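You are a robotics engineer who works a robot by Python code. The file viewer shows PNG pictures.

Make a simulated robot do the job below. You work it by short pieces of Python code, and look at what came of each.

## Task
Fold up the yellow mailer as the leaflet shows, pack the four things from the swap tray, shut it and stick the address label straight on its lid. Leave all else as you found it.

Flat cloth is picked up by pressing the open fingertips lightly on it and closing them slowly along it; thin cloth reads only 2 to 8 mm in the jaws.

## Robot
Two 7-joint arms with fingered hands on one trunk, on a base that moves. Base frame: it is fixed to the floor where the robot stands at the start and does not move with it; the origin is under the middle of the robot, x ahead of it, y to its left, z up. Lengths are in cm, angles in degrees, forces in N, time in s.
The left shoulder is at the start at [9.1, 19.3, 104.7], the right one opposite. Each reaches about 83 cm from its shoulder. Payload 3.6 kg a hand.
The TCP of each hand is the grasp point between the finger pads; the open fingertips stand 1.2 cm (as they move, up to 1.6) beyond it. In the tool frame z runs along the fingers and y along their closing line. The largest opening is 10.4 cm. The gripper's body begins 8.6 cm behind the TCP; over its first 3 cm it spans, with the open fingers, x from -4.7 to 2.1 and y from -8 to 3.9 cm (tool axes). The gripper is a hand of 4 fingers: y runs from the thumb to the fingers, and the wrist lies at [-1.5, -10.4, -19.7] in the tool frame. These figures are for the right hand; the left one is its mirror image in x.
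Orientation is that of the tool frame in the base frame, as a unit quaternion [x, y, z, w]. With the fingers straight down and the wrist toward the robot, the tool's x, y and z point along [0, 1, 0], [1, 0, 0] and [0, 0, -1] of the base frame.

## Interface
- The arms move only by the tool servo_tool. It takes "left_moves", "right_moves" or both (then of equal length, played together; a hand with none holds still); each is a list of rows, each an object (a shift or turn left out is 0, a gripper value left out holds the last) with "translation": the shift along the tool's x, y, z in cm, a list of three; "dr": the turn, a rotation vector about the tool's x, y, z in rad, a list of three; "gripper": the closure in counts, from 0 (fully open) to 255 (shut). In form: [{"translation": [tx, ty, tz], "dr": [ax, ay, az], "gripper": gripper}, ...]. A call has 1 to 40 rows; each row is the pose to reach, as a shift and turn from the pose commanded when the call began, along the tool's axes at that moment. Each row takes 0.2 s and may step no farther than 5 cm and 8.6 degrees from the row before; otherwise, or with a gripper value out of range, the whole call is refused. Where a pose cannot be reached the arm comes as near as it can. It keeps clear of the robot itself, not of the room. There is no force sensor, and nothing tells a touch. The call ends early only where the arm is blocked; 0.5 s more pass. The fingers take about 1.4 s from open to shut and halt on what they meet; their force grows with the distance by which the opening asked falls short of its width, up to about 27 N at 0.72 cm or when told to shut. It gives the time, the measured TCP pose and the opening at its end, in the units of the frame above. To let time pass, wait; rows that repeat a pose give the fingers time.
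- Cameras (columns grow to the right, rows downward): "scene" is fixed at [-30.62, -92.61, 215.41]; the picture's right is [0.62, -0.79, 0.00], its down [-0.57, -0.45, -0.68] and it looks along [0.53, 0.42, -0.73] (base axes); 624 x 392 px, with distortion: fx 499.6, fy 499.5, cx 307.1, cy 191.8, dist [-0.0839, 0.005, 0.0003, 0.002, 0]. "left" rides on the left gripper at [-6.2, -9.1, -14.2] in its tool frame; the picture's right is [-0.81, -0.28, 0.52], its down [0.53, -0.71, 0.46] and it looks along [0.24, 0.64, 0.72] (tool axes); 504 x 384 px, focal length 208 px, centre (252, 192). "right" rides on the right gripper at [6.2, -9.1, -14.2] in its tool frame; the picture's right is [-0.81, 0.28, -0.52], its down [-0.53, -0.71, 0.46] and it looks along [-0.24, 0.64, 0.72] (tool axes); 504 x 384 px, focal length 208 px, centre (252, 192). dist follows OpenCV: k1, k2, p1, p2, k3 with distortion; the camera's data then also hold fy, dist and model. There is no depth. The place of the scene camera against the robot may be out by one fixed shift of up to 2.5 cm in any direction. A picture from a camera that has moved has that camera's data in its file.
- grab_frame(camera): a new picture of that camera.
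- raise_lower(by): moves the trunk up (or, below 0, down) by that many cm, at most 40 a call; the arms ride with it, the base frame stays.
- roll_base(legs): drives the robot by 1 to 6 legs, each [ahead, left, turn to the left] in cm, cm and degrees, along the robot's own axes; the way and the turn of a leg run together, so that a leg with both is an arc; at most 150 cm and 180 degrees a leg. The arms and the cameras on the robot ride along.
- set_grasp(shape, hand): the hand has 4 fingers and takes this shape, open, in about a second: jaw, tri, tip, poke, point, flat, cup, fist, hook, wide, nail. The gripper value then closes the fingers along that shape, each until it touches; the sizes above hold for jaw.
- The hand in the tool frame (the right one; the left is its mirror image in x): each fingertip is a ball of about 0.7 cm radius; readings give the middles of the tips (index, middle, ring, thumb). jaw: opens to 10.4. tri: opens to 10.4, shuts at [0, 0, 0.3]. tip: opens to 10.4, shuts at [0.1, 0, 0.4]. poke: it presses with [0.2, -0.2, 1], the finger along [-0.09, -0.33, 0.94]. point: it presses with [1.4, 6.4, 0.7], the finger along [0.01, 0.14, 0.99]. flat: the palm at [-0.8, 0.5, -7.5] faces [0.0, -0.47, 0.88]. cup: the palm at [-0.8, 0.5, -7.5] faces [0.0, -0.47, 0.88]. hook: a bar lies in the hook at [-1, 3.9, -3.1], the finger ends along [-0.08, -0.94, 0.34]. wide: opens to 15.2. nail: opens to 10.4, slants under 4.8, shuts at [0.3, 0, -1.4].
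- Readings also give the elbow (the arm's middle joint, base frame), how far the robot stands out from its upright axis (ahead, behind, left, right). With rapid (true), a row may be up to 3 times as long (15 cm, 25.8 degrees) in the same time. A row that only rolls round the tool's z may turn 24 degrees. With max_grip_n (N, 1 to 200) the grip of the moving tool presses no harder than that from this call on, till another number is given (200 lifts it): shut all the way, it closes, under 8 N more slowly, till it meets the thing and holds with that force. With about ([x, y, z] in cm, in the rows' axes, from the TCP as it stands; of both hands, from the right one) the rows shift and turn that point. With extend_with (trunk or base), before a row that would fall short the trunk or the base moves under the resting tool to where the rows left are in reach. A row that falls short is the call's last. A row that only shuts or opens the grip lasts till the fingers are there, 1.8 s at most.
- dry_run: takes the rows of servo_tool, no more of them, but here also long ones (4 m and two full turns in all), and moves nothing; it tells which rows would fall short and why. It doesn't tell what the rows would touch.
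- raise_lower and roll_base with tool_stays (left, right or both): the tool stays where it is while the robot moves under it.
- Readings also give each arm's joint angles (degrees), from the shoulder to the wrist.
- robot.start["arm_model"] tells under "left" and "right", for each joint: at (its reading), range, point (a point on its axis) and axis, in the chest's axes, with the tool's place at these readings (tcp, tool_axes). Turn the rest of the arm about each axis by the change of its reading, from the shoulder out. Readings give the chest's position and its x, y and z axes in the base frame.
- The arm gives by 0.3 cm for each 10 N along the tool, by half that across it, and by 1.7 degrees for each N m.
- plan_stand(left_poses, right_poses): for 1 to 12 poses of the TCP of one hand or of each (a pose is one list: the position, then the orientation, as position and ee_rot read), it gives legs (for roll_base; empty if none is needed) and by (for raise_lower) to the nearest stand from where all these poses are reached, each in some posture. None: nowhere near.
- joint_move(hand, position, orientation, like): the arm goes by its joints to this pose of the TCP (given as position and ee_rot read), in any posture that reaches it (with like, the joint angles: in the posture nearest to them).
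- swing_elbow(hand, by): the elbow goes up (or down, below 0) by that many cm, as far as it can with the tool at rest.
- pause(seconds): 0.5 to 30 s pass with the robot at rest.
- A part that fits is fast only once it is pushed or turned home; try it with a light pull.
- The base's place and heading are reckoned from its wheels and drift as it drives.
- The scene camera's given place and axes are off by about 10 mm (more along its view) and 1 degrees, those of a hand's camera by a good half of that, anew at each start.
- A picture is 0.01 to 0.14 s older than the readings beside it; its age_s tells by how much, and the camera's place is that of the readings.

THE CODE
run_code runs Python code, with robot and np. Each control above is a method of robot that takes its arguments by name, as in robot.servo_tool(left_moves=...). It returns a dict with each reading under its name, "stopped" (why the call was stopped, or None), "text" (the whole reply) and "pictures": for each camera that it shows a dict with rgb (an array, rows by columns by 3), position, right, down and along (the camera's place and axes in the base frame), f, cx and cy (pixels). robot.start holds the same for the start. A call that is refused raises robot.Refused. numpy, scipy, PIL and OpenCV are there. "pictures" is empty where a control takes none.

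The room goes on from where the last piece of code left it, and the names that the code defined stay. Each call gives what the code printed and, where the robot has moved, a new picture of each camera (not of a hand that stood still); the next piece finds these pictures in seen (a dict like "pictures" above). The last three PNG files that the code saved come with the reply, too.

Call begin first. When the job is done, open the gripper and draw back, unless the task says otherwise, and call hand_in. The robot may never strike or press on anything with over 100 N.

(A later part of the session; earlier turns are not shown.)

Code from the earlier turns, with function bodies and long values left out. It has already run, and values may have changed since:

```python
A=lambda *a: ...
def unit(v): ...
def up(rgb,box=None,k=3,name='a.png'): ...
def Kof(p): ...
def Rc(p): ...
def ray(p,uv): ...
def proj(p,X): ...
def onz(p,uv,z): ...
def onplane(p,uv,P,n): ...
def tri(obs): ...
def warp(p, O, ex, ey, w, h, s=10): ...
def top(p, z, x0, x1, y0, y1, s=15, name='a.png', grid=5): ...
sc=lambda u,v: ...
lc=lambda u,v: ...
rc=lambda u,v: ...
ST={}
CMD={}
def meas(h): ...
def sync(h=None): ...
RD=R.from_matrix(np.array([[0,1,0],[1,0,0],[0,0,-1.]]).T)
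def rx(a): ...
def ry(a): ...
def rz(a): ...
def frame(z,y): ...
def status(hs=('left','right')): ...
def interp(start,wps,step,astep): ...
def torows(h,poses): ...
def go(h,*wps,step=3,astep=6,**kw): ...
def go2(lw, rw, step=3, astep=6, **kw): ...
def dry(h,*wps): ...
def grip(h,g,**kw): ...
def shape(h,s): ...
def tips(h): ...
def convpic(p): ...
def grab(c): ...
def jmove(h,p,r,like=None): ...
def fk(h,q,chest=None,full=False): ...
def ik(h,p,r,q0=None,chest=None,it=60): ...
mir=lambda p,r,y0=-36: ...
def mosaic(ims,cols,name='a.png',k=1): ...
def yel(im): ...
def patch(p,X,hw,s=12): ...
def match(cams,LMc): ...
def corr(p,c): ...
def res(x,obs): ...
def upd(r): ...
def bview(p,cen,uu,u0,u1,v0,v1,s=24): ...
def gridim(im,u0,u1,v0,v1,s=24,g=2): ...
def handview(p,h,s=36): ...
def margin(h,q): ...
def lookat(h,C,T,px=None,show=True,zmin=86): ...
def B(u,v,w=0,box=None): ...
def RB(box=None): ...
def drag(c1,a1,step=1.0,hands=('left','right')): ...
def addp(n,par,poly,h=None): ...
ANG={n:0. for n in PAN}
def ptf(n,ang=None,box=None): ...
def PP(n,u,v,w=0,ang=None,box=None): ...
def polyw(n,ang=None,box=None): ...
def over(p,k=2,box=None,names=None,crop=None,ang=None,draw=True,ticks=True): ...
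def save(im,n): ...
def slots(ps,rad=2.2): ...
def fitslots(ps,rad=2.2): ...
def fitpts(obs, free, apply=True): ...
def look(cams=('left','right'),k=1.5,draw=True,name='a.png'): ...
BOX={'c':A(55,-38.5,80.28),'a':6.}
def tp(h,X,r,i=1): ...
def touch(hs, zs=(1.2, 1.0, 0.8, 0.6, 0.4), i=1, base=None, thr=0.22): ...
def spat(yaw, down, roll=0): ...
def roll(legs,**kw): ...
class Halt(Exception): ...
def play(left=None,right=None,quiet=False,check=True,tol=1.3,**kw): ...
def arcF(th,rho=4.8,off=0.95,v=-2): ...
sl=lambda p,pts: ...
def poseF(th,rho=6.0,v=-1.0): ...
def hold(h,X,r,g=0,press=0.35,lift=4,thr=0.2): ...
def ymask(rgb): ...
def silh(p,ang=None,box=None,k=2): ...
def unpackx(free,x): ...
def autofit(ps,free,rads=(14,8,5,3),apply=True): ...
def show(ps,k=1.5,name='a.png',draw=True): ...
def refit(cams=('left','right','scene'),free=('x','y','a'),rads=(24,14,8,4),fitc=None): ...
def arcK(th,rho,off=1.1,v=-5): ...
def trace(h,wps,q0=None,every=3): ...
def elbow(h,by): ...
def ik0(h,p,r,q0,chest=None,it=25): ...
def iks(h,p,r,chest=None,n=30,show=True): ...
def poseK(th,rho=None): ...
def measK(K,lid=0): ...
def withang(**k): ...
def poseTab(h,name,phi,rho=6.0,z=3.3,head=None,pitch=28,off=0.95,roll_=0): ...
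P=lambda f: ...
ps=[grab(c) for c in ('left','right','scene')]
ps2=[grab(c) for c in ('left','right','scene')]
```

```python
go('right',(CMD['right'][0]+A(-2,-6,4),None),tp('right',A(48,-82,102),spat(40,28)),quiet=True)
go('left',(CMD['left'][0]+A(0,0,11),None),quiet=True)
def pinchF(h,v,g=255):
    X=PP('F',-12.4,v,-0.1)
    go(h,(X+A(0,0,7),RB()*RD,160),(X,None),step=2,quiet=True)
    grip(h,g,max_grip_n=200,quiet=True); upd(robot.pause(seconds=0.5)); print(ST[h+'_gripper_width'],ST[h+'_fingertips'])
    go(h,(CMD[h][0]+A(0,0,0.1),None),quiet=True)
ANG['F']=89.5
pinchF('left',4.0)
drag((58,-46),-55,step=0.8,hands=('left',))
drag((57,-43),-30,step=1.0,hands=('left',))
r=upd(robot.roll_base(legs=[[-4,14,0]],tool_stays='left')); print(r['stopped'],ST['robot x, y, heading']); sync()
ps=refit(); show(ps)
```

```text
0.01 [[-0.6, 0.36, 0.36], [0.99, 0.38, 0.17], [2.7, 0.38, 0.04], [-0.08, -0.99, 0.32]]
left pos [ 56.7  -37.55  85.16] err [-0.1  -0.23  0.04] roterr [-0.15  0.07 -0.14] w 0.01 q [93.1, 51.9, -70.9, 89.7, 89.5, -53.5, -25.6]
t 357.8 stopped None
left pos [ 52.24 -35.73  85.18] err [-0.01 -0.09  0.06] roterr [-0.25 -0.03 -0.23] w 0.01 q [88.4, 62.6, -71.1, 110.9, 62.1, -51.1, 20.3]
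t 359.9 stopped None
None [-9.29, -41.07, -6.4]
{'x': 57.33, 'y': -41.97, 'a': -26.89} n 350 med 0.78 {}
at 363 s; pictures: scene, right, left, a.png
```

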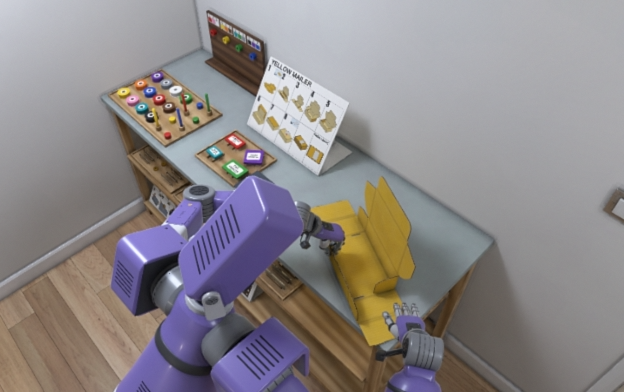

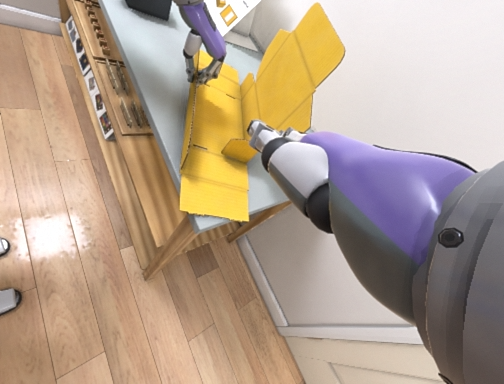

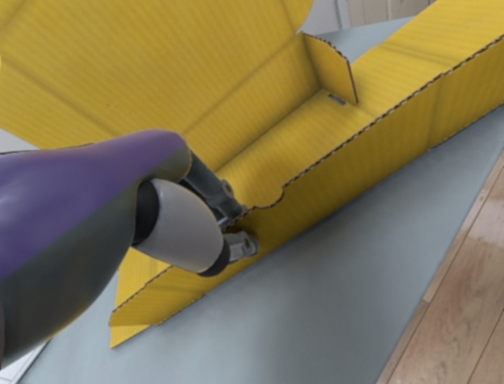

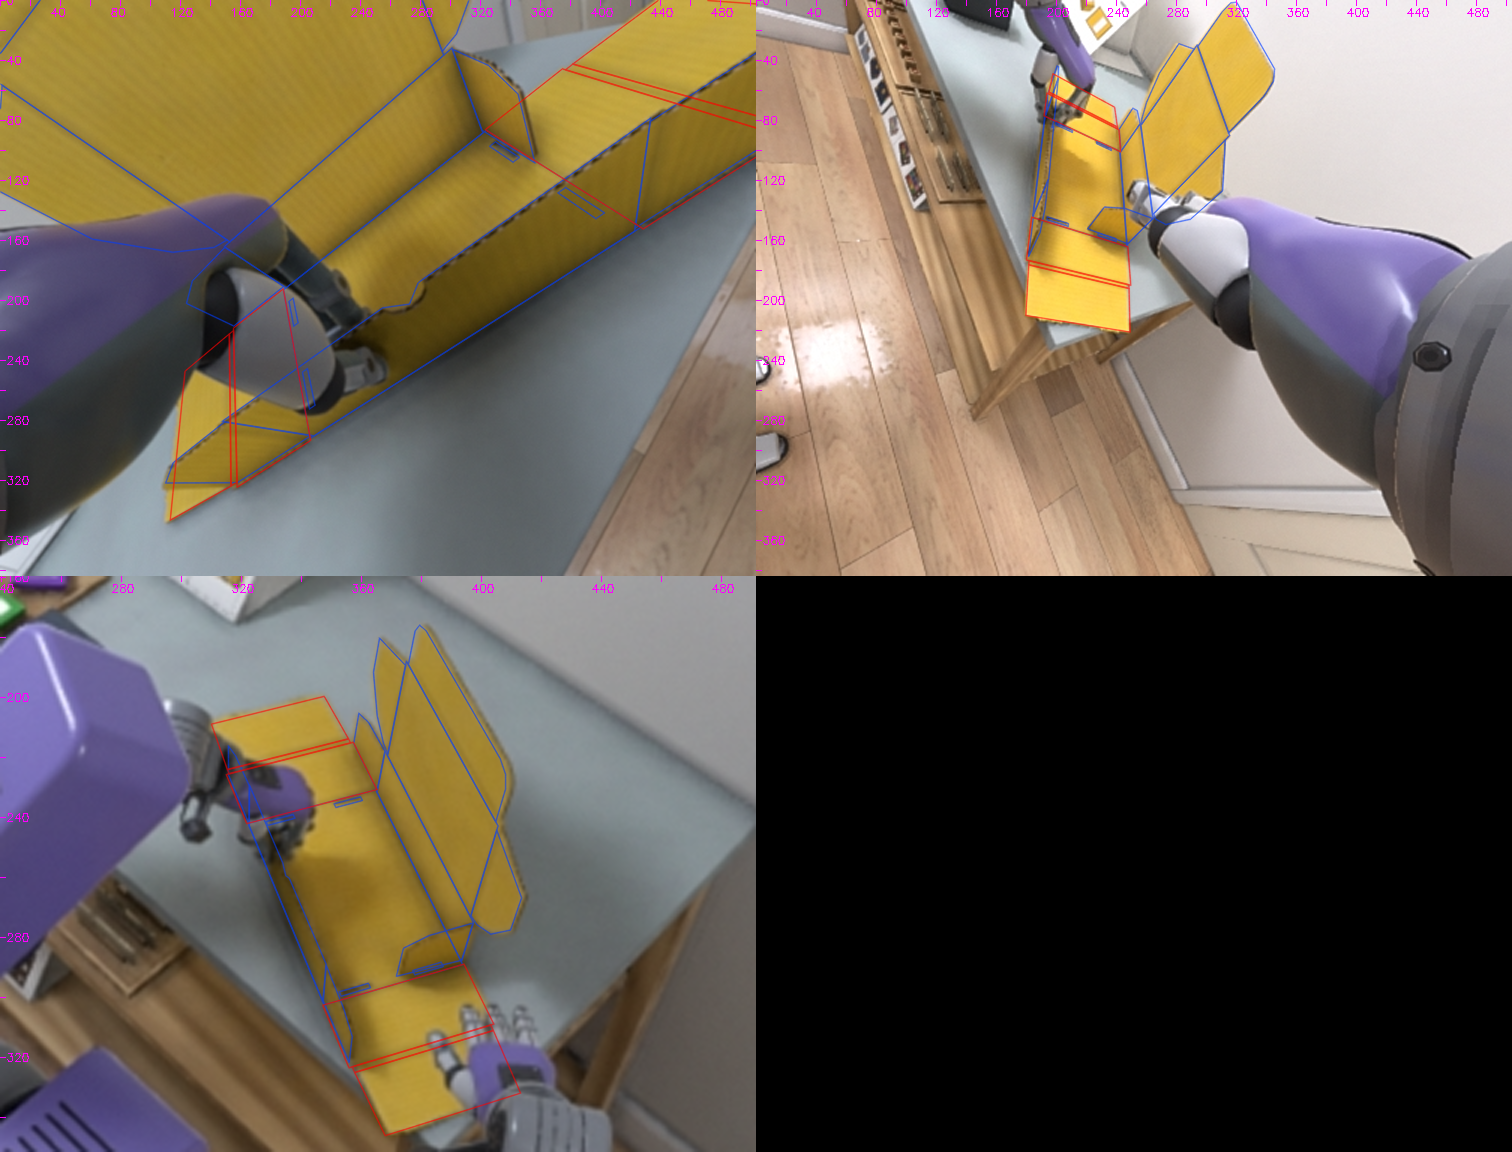

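```python
drag((56,-42),-3,step=0.8,hands=('left',))
go('left',(CMD['left'][0]-A(0,0,0.1),None),quiet=True); grip('left',160,quiet=True)
go('left',(CMD['left'][0]+A(0,0,7),None),quiet=True)
ps=refit(free=('x','y','a','K'))
rl=RB()*rz(-30)*ry(-4)*RD
go('left',(B(-1,2,12),rl,232),quiet=True)
hold('left',B(-1,2,0),rl,g=232,press=0.2)
P=lambda f:poseTab('right','FtR',f,head=40+f*0.5)
go('right',(P(-25)[0]+A(-1,-3,10),P(-25)[1]),(P(-25)[0]+A(-1,-1,0),P(-25)[1]),P(-15),step=2,quiet=True)
go('right',*[P(f) for f in range(-10,121,5)],P(122),step=1.2)
ANG['FtR']=120
ps=[grab(c) for c in ('left','right','scene')]; show(ps)
```

```text
left pos [ 48.66 -37.92  85.2 ] err [0.09 0.06 0.09] roterr [-0.09  0.11  0.09] w 0.01 q [89.6, 31.7, -74.0, 111.2, 32.5, -83.2, 67.0]
t 365.7 stopped None
{'x': 55.86, 'y': -42.14, 'a': -3.39, 'K': 87.66} n 396 med 0.58 {'K': 8}
left touch: tips z [81.25 81.3  81.71 81.28] lag 0.36 arm err [0.07 0.22 0.43]
Traceback (most recent call last):
  File "code55", line 10, in <module>
    go('right',(P(-25)[0]+A(-1,-3,10),P(-25)[1]),(P(-25)[0]+A(-1,-1,0),P(-25)[1]),P(-15),step=2,quiet=True)
    ~~^^^^^^^^^^^^^^^^^^^^^^^^^^^^^^^^^^^^^^^^^^^^^^^^^^^^^^^^^^^^^^^^^^^^^^^^^^^^^^^^^^^^^^^^^^^^^^^^^^^^^
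  File "code26", line 12, in play
    if 'every row is in reach' not in d['text'] or 'short' in d['text']: raise Halt('DRY (of %d rows): '%n+d['text'])
                                                                         ^^^^^^^^^^^^^^^^^^^^^^^^^^^^^^^^^^^^^^^^^^^^
Halt: DRY (of 15 rows): right hand would fall short: row 6, 7, 8, 9, 10 (row 6: joint 4 at its end (1 is at the shoulder); short by 0.5 cm and 1.0 degrees; another posture of the arm reaches the last pose; with extend_with the robot looks for a place from which the rows are in reach)
right fingertips at the last pose, as now bent (base frame): [[35.6, -62.0, 84.8], [37.0, -63.9, 83.8], [37.5, -66.1, 84.7], [30.8, -60.9, 87.0]]
at 375 s; pictures: scene, left
```

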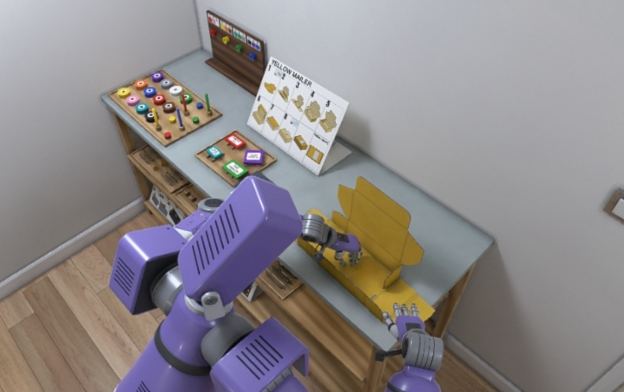

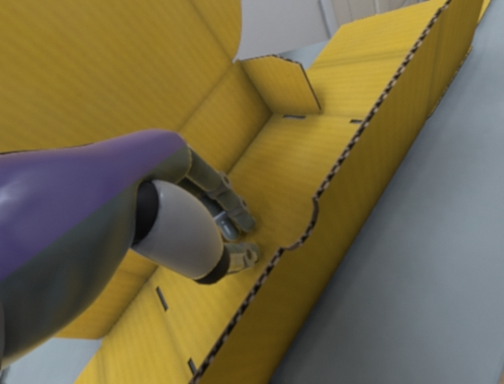

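```python
P=lambda f:poseTab('right','FtR',f,head=45+max(0,f)*0.46)
go('right',(P(-12)[0]+A(3,-9,9),P(-12)[1]),(P(-12)[0]+A(0,-8,1),None),P(-12),step=2,quiet=True)
go('right',*[P(f) for f in range(-10,121,5)],P(122),step=1.2)
ANG['FtR']=120
ps=[grab(c) for c in ('left','right','scene')]; show(ps)
```

```text
right pos [ 53.54 -61.52  82.13] err [-0.04  0.15  0.12] roterr [ 0.39 -0.3   0.05] w 0.0 q [81.5, 27.4, -30.9, 56.6, 78.4, -96.3, -84.9]
t 384.6 stopped None
at 385 s; pictures: scene, right, left, a.png
```

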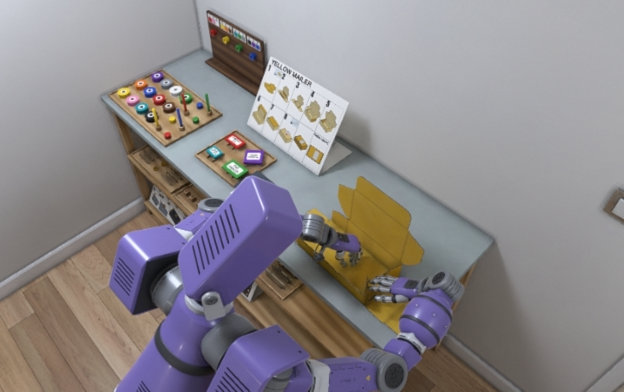

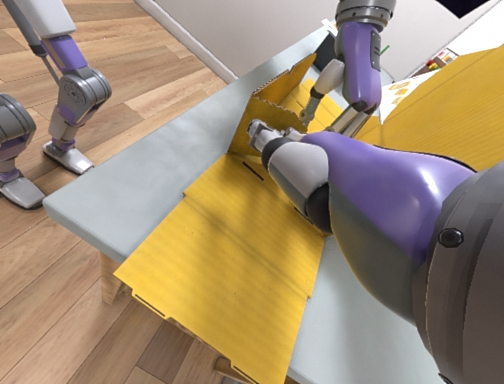

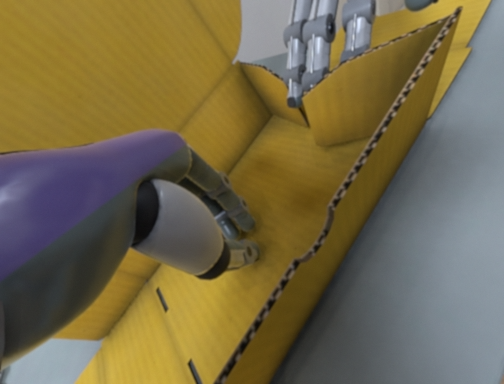

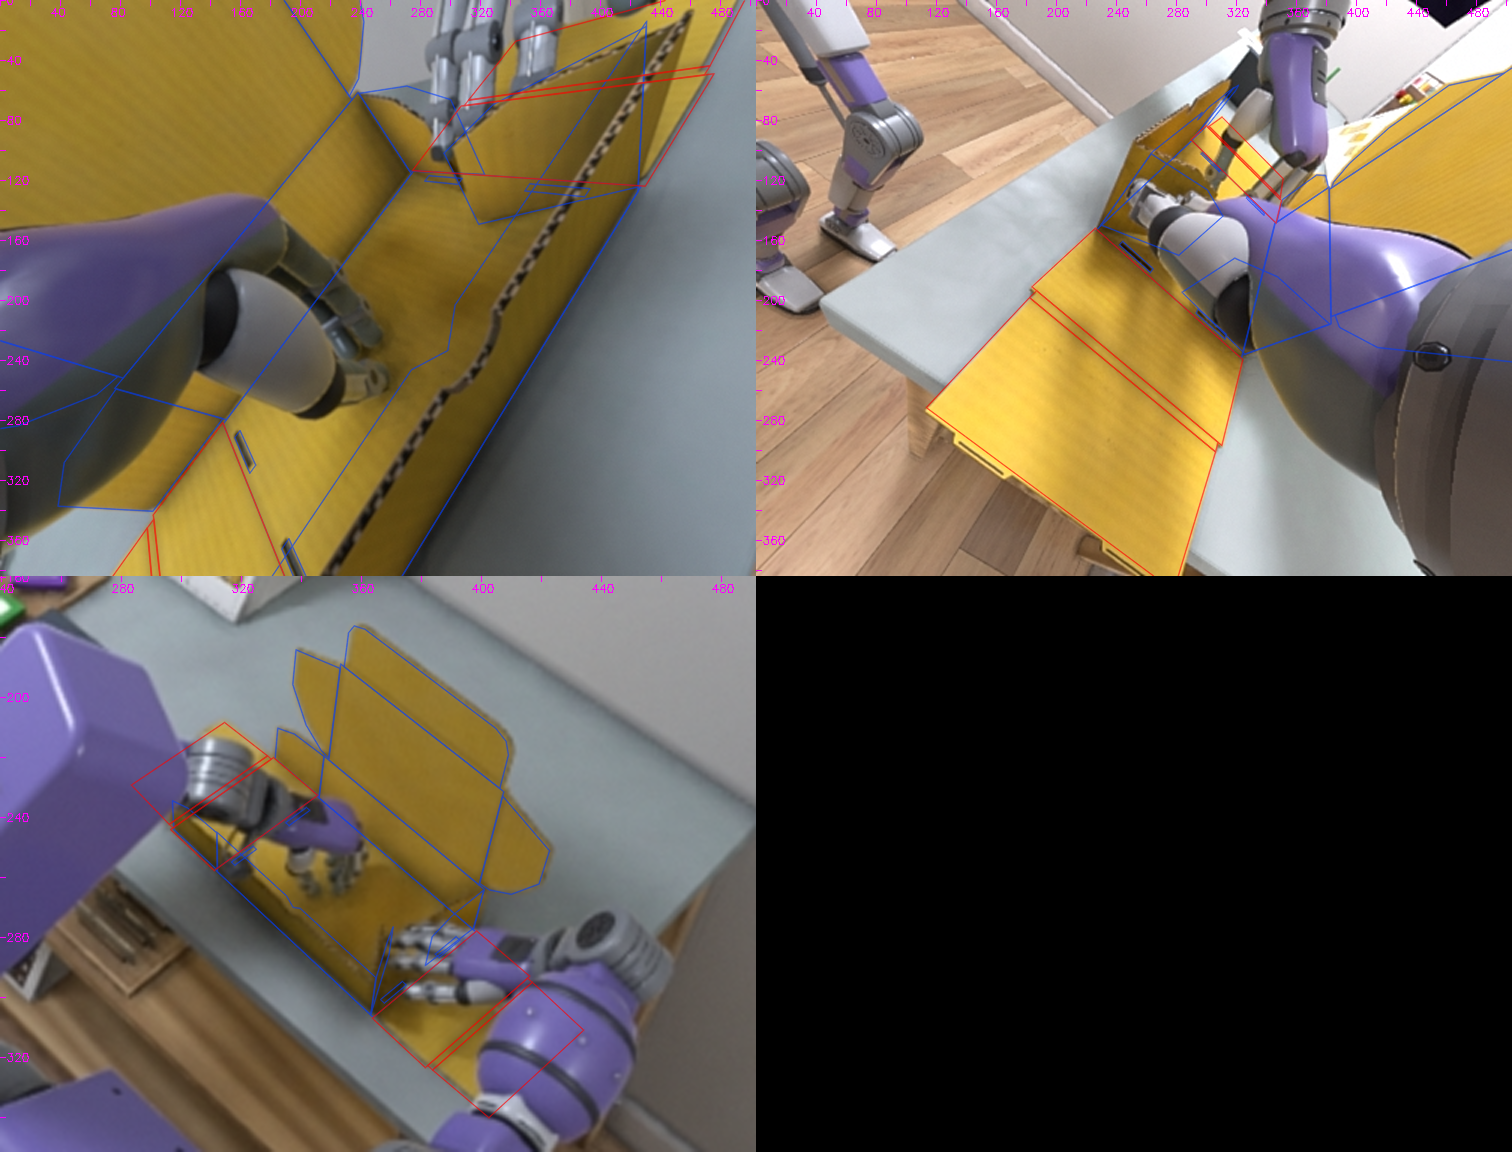

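```python
upd(robot.pause(seconds=7))
go('right',(CMD['right'][0]+RB().apply((0,-6,0.5)),None),step=1.0,quiet=True)
go('right',tp('right',B(-2,-24,12),spat(80,35)),step=2,quiet=True)
ANG['FtR']=92; ANG['F']=87
ps=[grab(c) for c in ('left','right','scene')]; show(ps)
save(over(ps[0],4,crop=(220,0,500,240)),'b.png')
```

```text
at 395 s; pictures: scene, right, a.png, b.png
```

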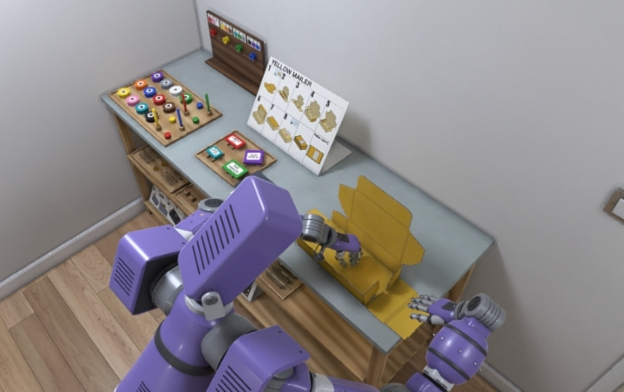

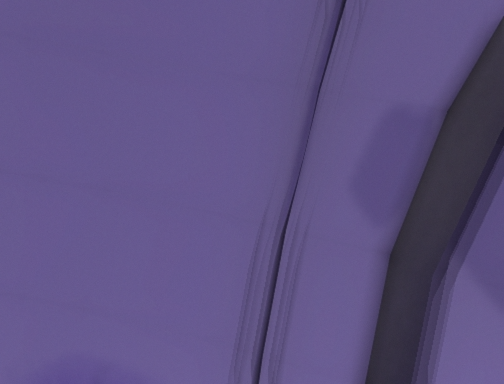

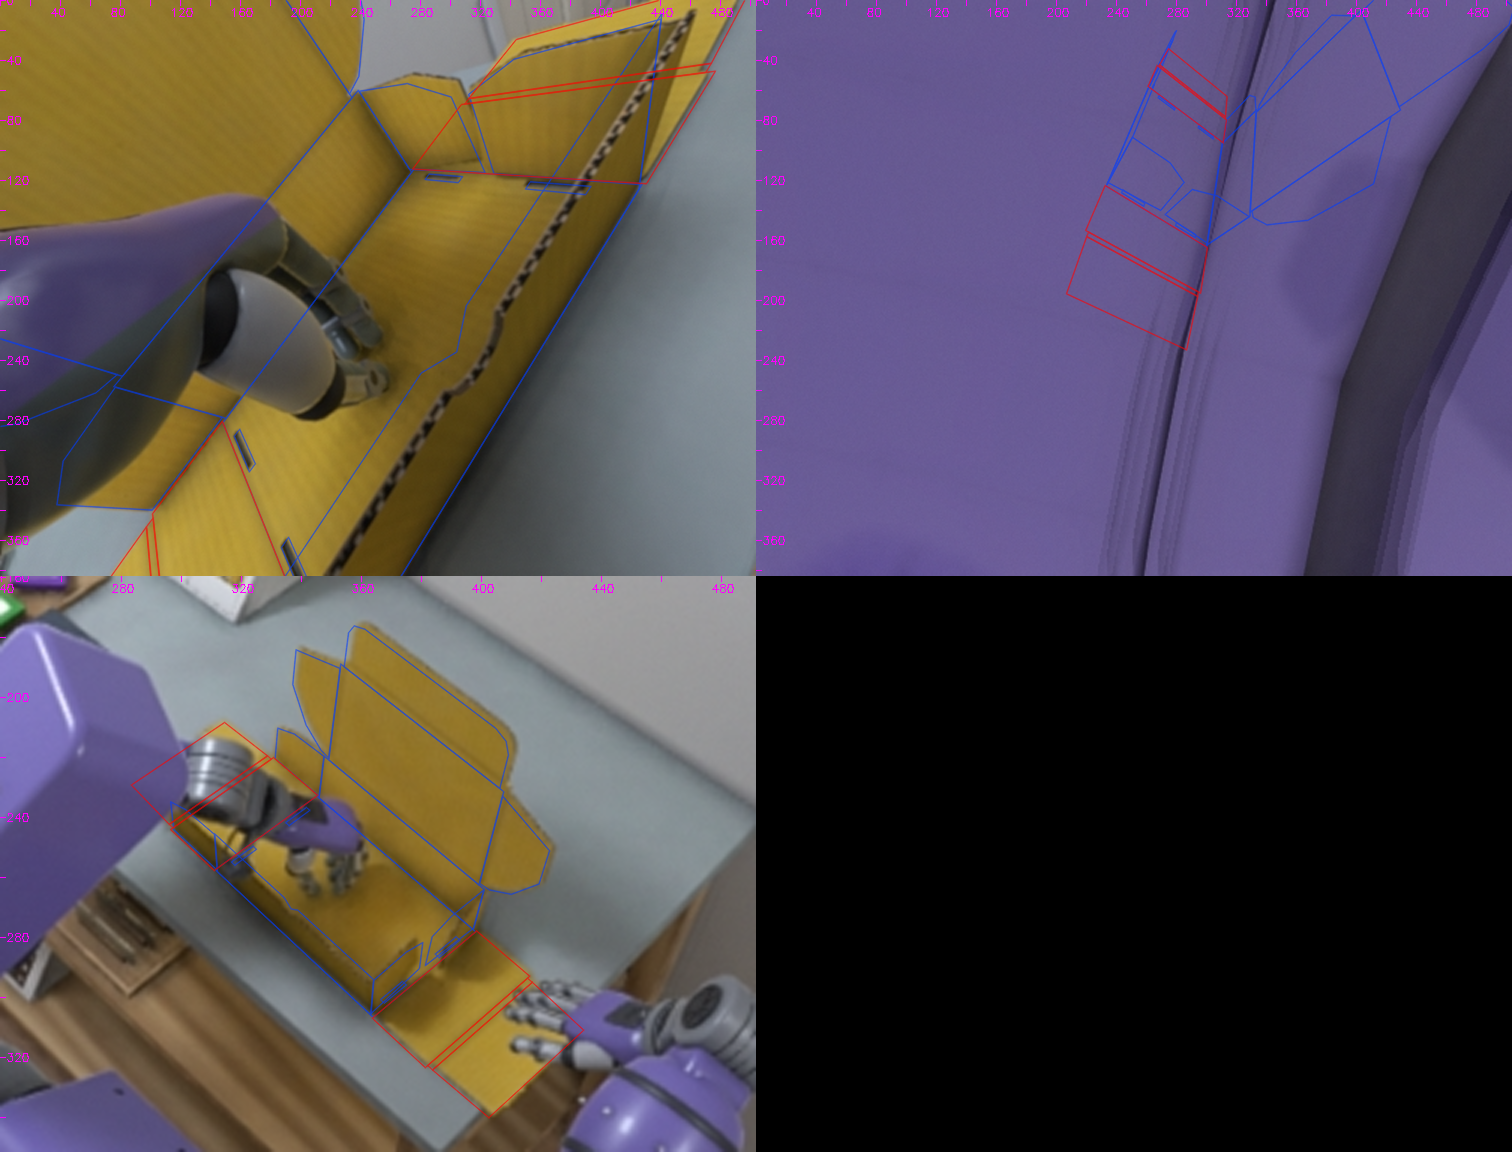

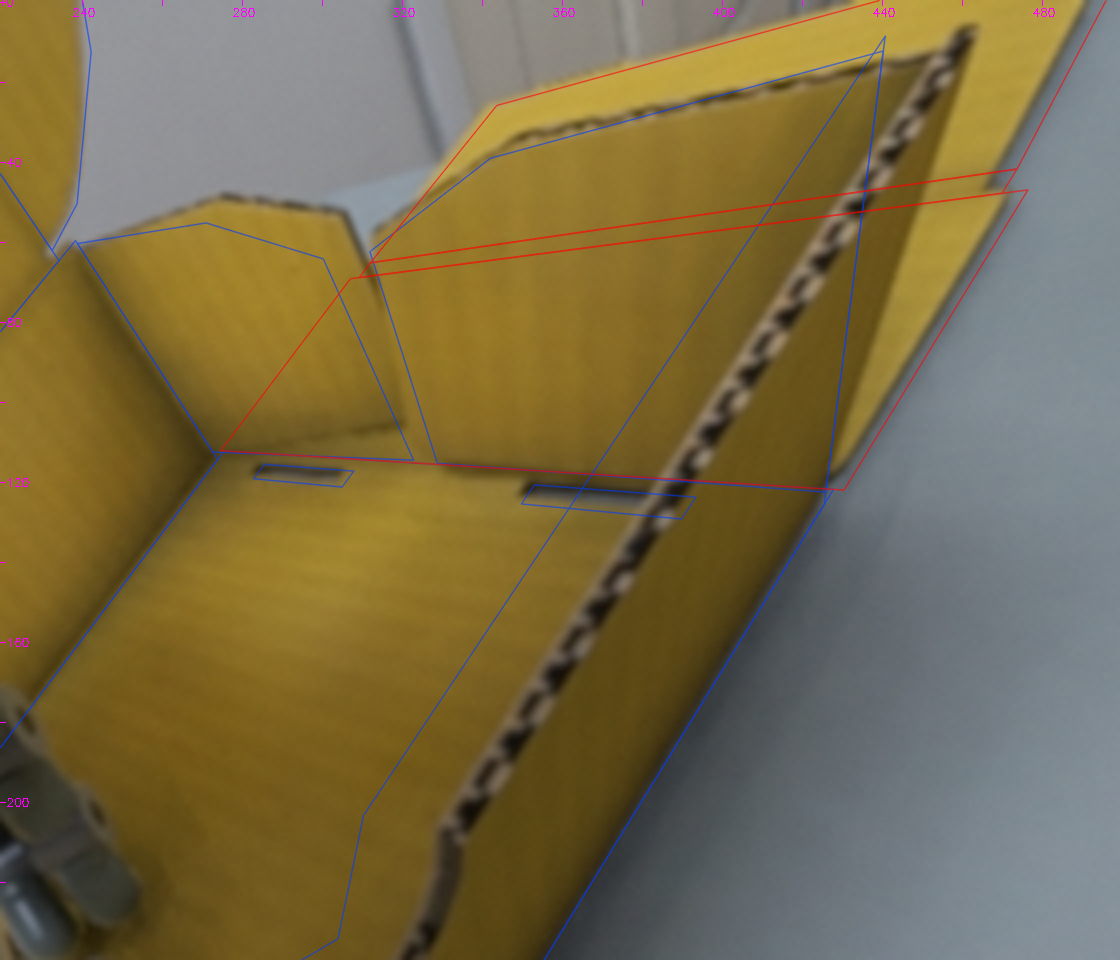

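```python
go('right',tp('right',B(-3,-24,16),spat(45,35)),step=2)
p=ps[0]; c=lambda x,y:(220+x/4-0.375,y/4-0.375)
autofit([ps[0],ps[2]],['x','y','K'],rads=(6,3))
fitpts([(p,c(962,28),'F',-14.95,-11.7),(p,c(445,828),'F',-14.95,-1),(p,c(515,138),'FtR',-14.45,-16.4),(p,c(373,233),'FtR',-13.2,-19),(p,c(222,198),'KtR',14.45,-16.4),(p,c(345,213),'KtR',13.2,-19),(p,c(405,425),'KtR',7.95,-19)],['F','FtR','KtR'])
pr=grab('right'); show([p,pr])
```

```text
right pos [ 42.97 -72.69  95.75] err [-0.06  0.01  0.11] roterr [ 0.02 -0.24 -0.1 ] w 0.0 q [59.4, 59.3, -8.3, 109.8, 80.1, -92.2, -16.6]
t 397.0 stopped None
{'x': 55.99, 'y': -42.19, 'K': 86.59} n 194 med 0.41 {'K': 5}
{'F': np.float64(80.7), 'FtR': np.float64(96.8), 'KtR': np.float64(83.2)} res [ 1.1 -1.5 -3.5  3.7  0.1 -0.8 -1.7 -0.4 -2.4  0.1 -1.9  1.1  5.6 -0.5]
at 397 s; pictures: scene, right, a.png
```

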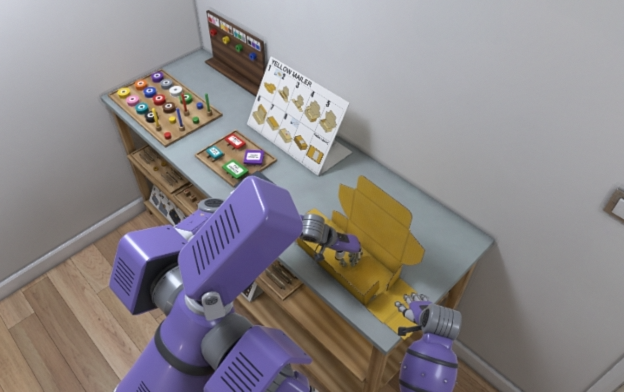

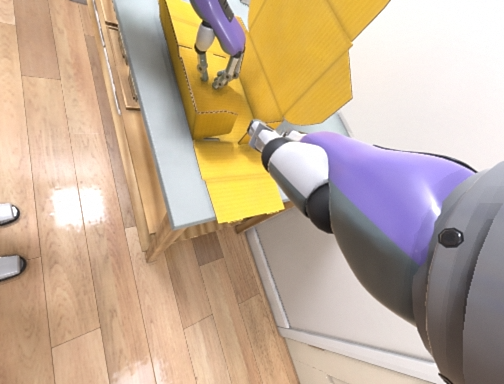

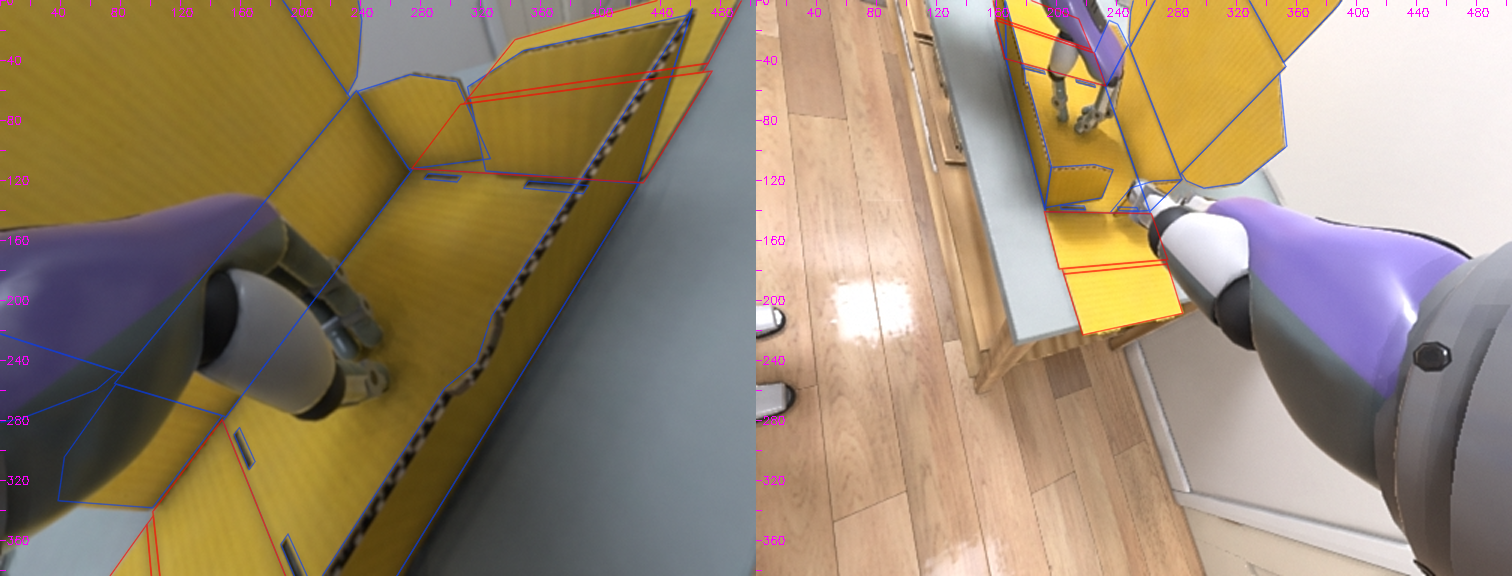

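```python
go('left',(CMD['left'][0]+A(0,0,11),None),(B(-6,18,16),RB()*rz(-40)*RD),quiet=True)
shape('left','flat'); shape('right','jaw'); upd(robot.pause(seconds=1))
rr_=RB()*rz(30)*ry(-4)*RD
go('right',(B(-1,-2,12),rr_,232),quiet=True)
hold('right',B(-1,-2,0),rr_,g=232,press=0.15)
print(ST['left_fingertips'])
P=lambda f:poseTab('left','FtL',f,rho=5.6,head=-(45+max(0,f)*0.42))
go('left',(P(-20)[0]+A(3,9,9),P(-20)[1]),(P(-20)[0]+A(0,8,1),None),P(-20),step=2,quiet=True)
go('left',*[P(f) for f in range(-10,121,5)],step=1.2)
ANG['FtL']=120
ps=[grab(c) for c in ('left','right','scene')]; show(ps)
```

```text
right touch: tips z [81.6  81.52 81.87 81.41] lag 0.43 arm err [ 0.14 -0.05  0.67]
[[-1.19, 9.44, -2.03], [1.05, 10.63, -1.88], [3.23, 9.77, -2.39], [-4.05, 5.59, -4.65]]
left pos [ 54.76 -21.6   81.68] err [-0.06  0.06  0.03] roterr [-0.12 -0.11  0.12] w 0.0 q [96.2, 30.9, -66.2, 45.5, 105.5, -83.8, -91.8]
t 420.3 stopped None
at 420 s; pictures: scene, right, left, a.png
```

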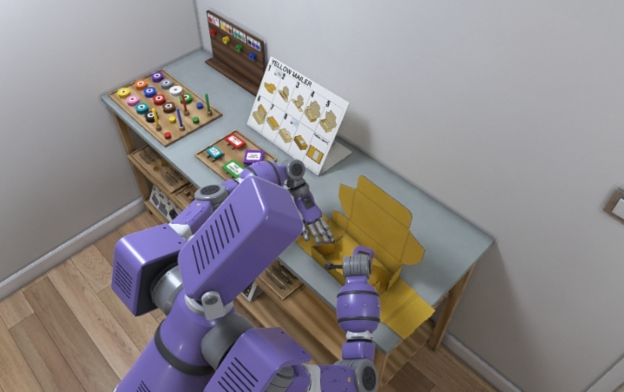

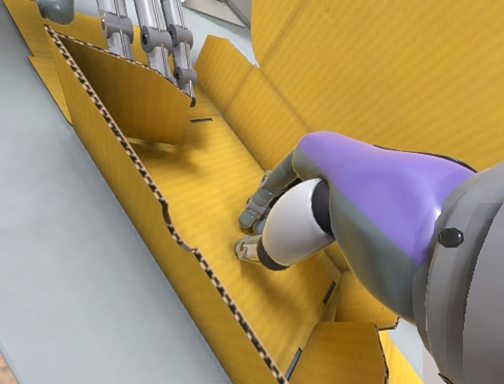

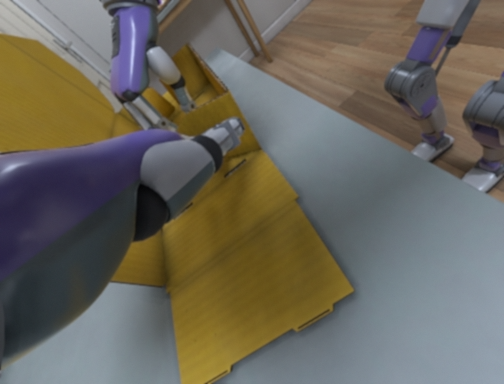

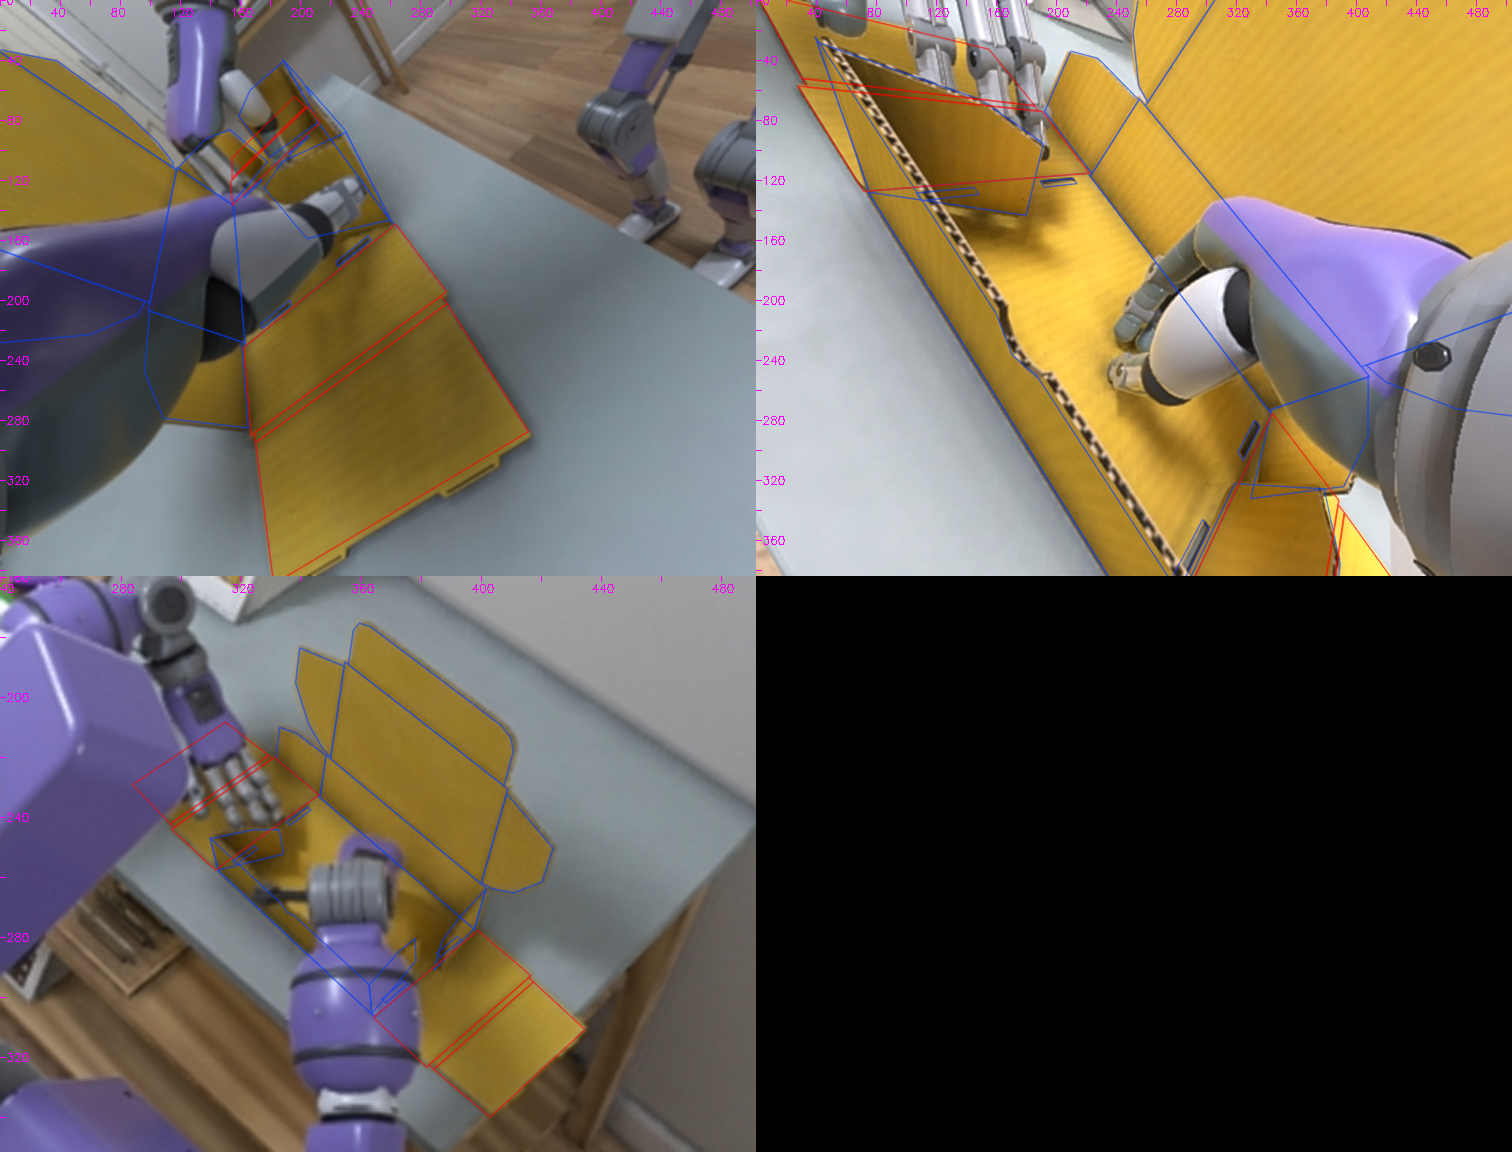

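```python
go('right',(CMD['right'][0]+A(0,0,0.25),None),quiet=True)
upd(robot.pause(seconds=7))
go('left',(CMD['left'][0]+RB().apply((0,6,0.5)),None),step=1.0,quiet=True)
ANG['FtL']=93
pa=grab('right')
go('left',tp('left',B(-8,22,8),spat(-65,28)),tp('left',B(-12,14,5.5),spat(-45,25)),tp('left',B(-11,8,5.5),spat(-45,25)),step=2,quiet=True)
print(ST['left_joint angles'])
# ring finger leads at this heading
go('left',tp('left',B(-8.6+0.45,6,5.5),spat(-45,25),i=2),step=0.6,quiet=True)
upd(robot.pause(seconds=3)); pb=grab('right')
go('left',tp('left',B(-11,8,5.5),spat(-45,25)),step=1,quiet=True)
pc=grab('right'); ANG['F']=90
show([pa,pb,pc,grab('scene')])
```

```text
[73.8, 68.7, -67.4, 130.5, 52.4, -46.2, 19.7]
at 441 s; pictures: scene, left, a.png
```

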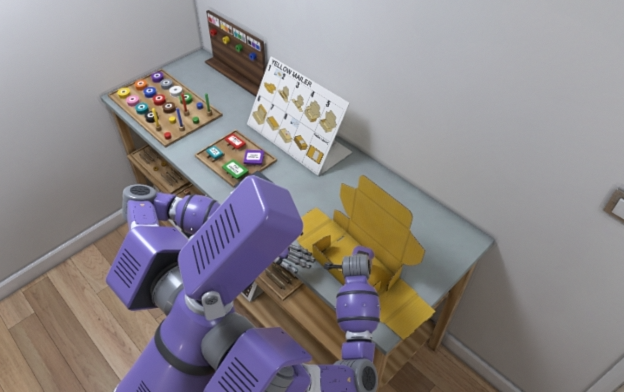

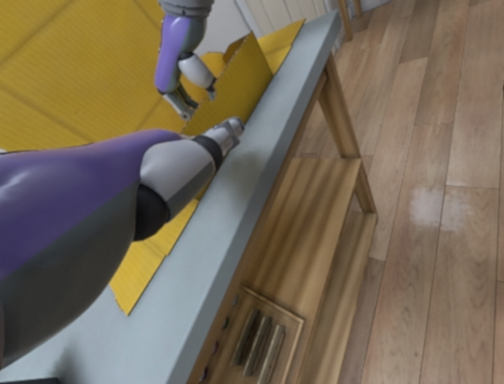

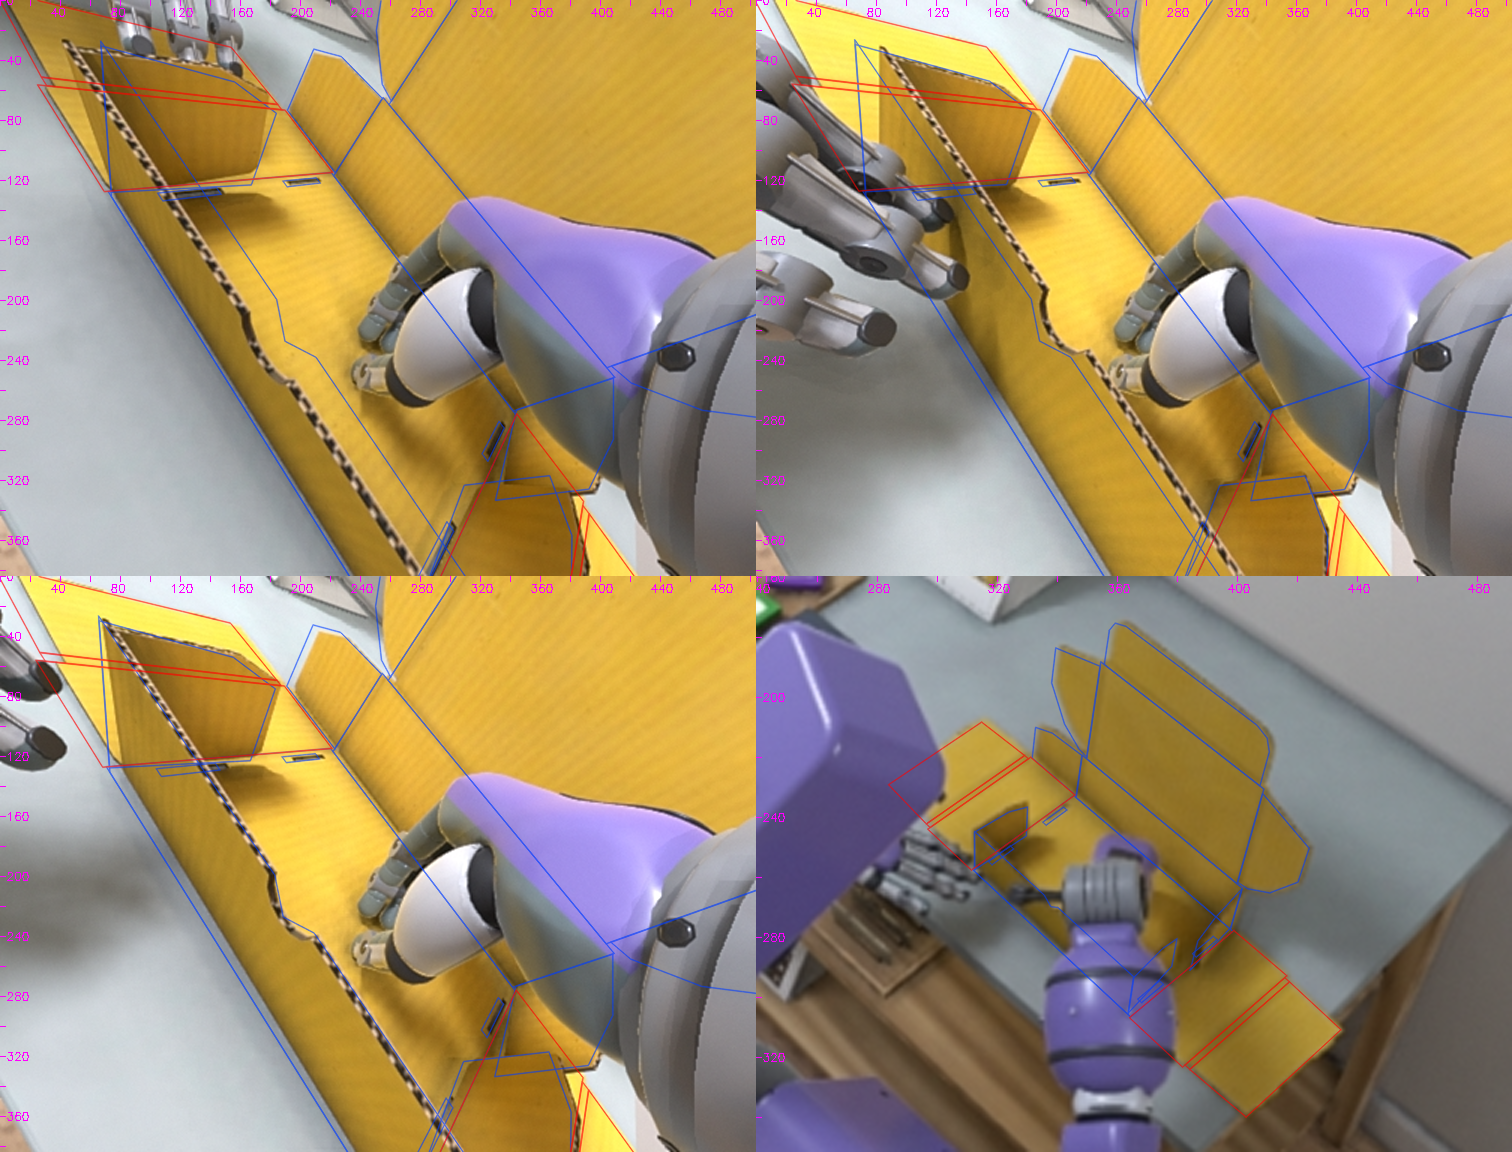

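```python
ANG['F']=89
go('left',tp('left',B(-10,22,10),spat(-60,28)),tp('left',A(42,-8,102),spat(-55,28)),step=2.5,quiet=True)
go('right',(CMD['right'][0]+A(0,0,11),None),(B(-7.7,-4,13),RB()*RD,160),quiet=True)
ps=refit(rads=(10,6,3))
pinchF('right',-4.0)
drag((56,-44),25,step=0.9,hands=('right',))
ps=refit()
drag((54,-46),56,step=0.9,hands=('right',))
ps=refit(); show(ps)
```

```text
{'x': 56.28, 'y': -42.21, 'a': -4.09} n 342 med 0.46 {}
0.0 [[0.43, 0.64, 0.41], [-1.01, 0.52, 0.29], [-2.73, 0.35, 0.02], [0.07, -0.65, 0.14]]
right pos [ 50.72 -50.9   85.33] err [0.13 0.03 0.21] roterr [ 0.4  -0.22 -0.23] w 0.0 q [66.6, 31.0, -38.9, 108.6, 36.1, -80.2, 21.8]
t 453.7 stopped None
{'x': 57.64, 'y': -45.42, 'a': 12.43} n 337 med 0.58 {}
right pos [ 52.79 -54.79  85.29] err [0.1  0.07 0.17] roterr [ 0.4  -0.51  0.14] w 0.0 q [75.5, 34.4, -37.8, 86.1, 74.6, -76.9, -38.2]
t 457.0 stopped None
{'x': 53.84, 'y': -46.17, 'a': 56.75} n 337 med 0.6 {}
at 457 s; pictures: scene, right, left, a.png
```

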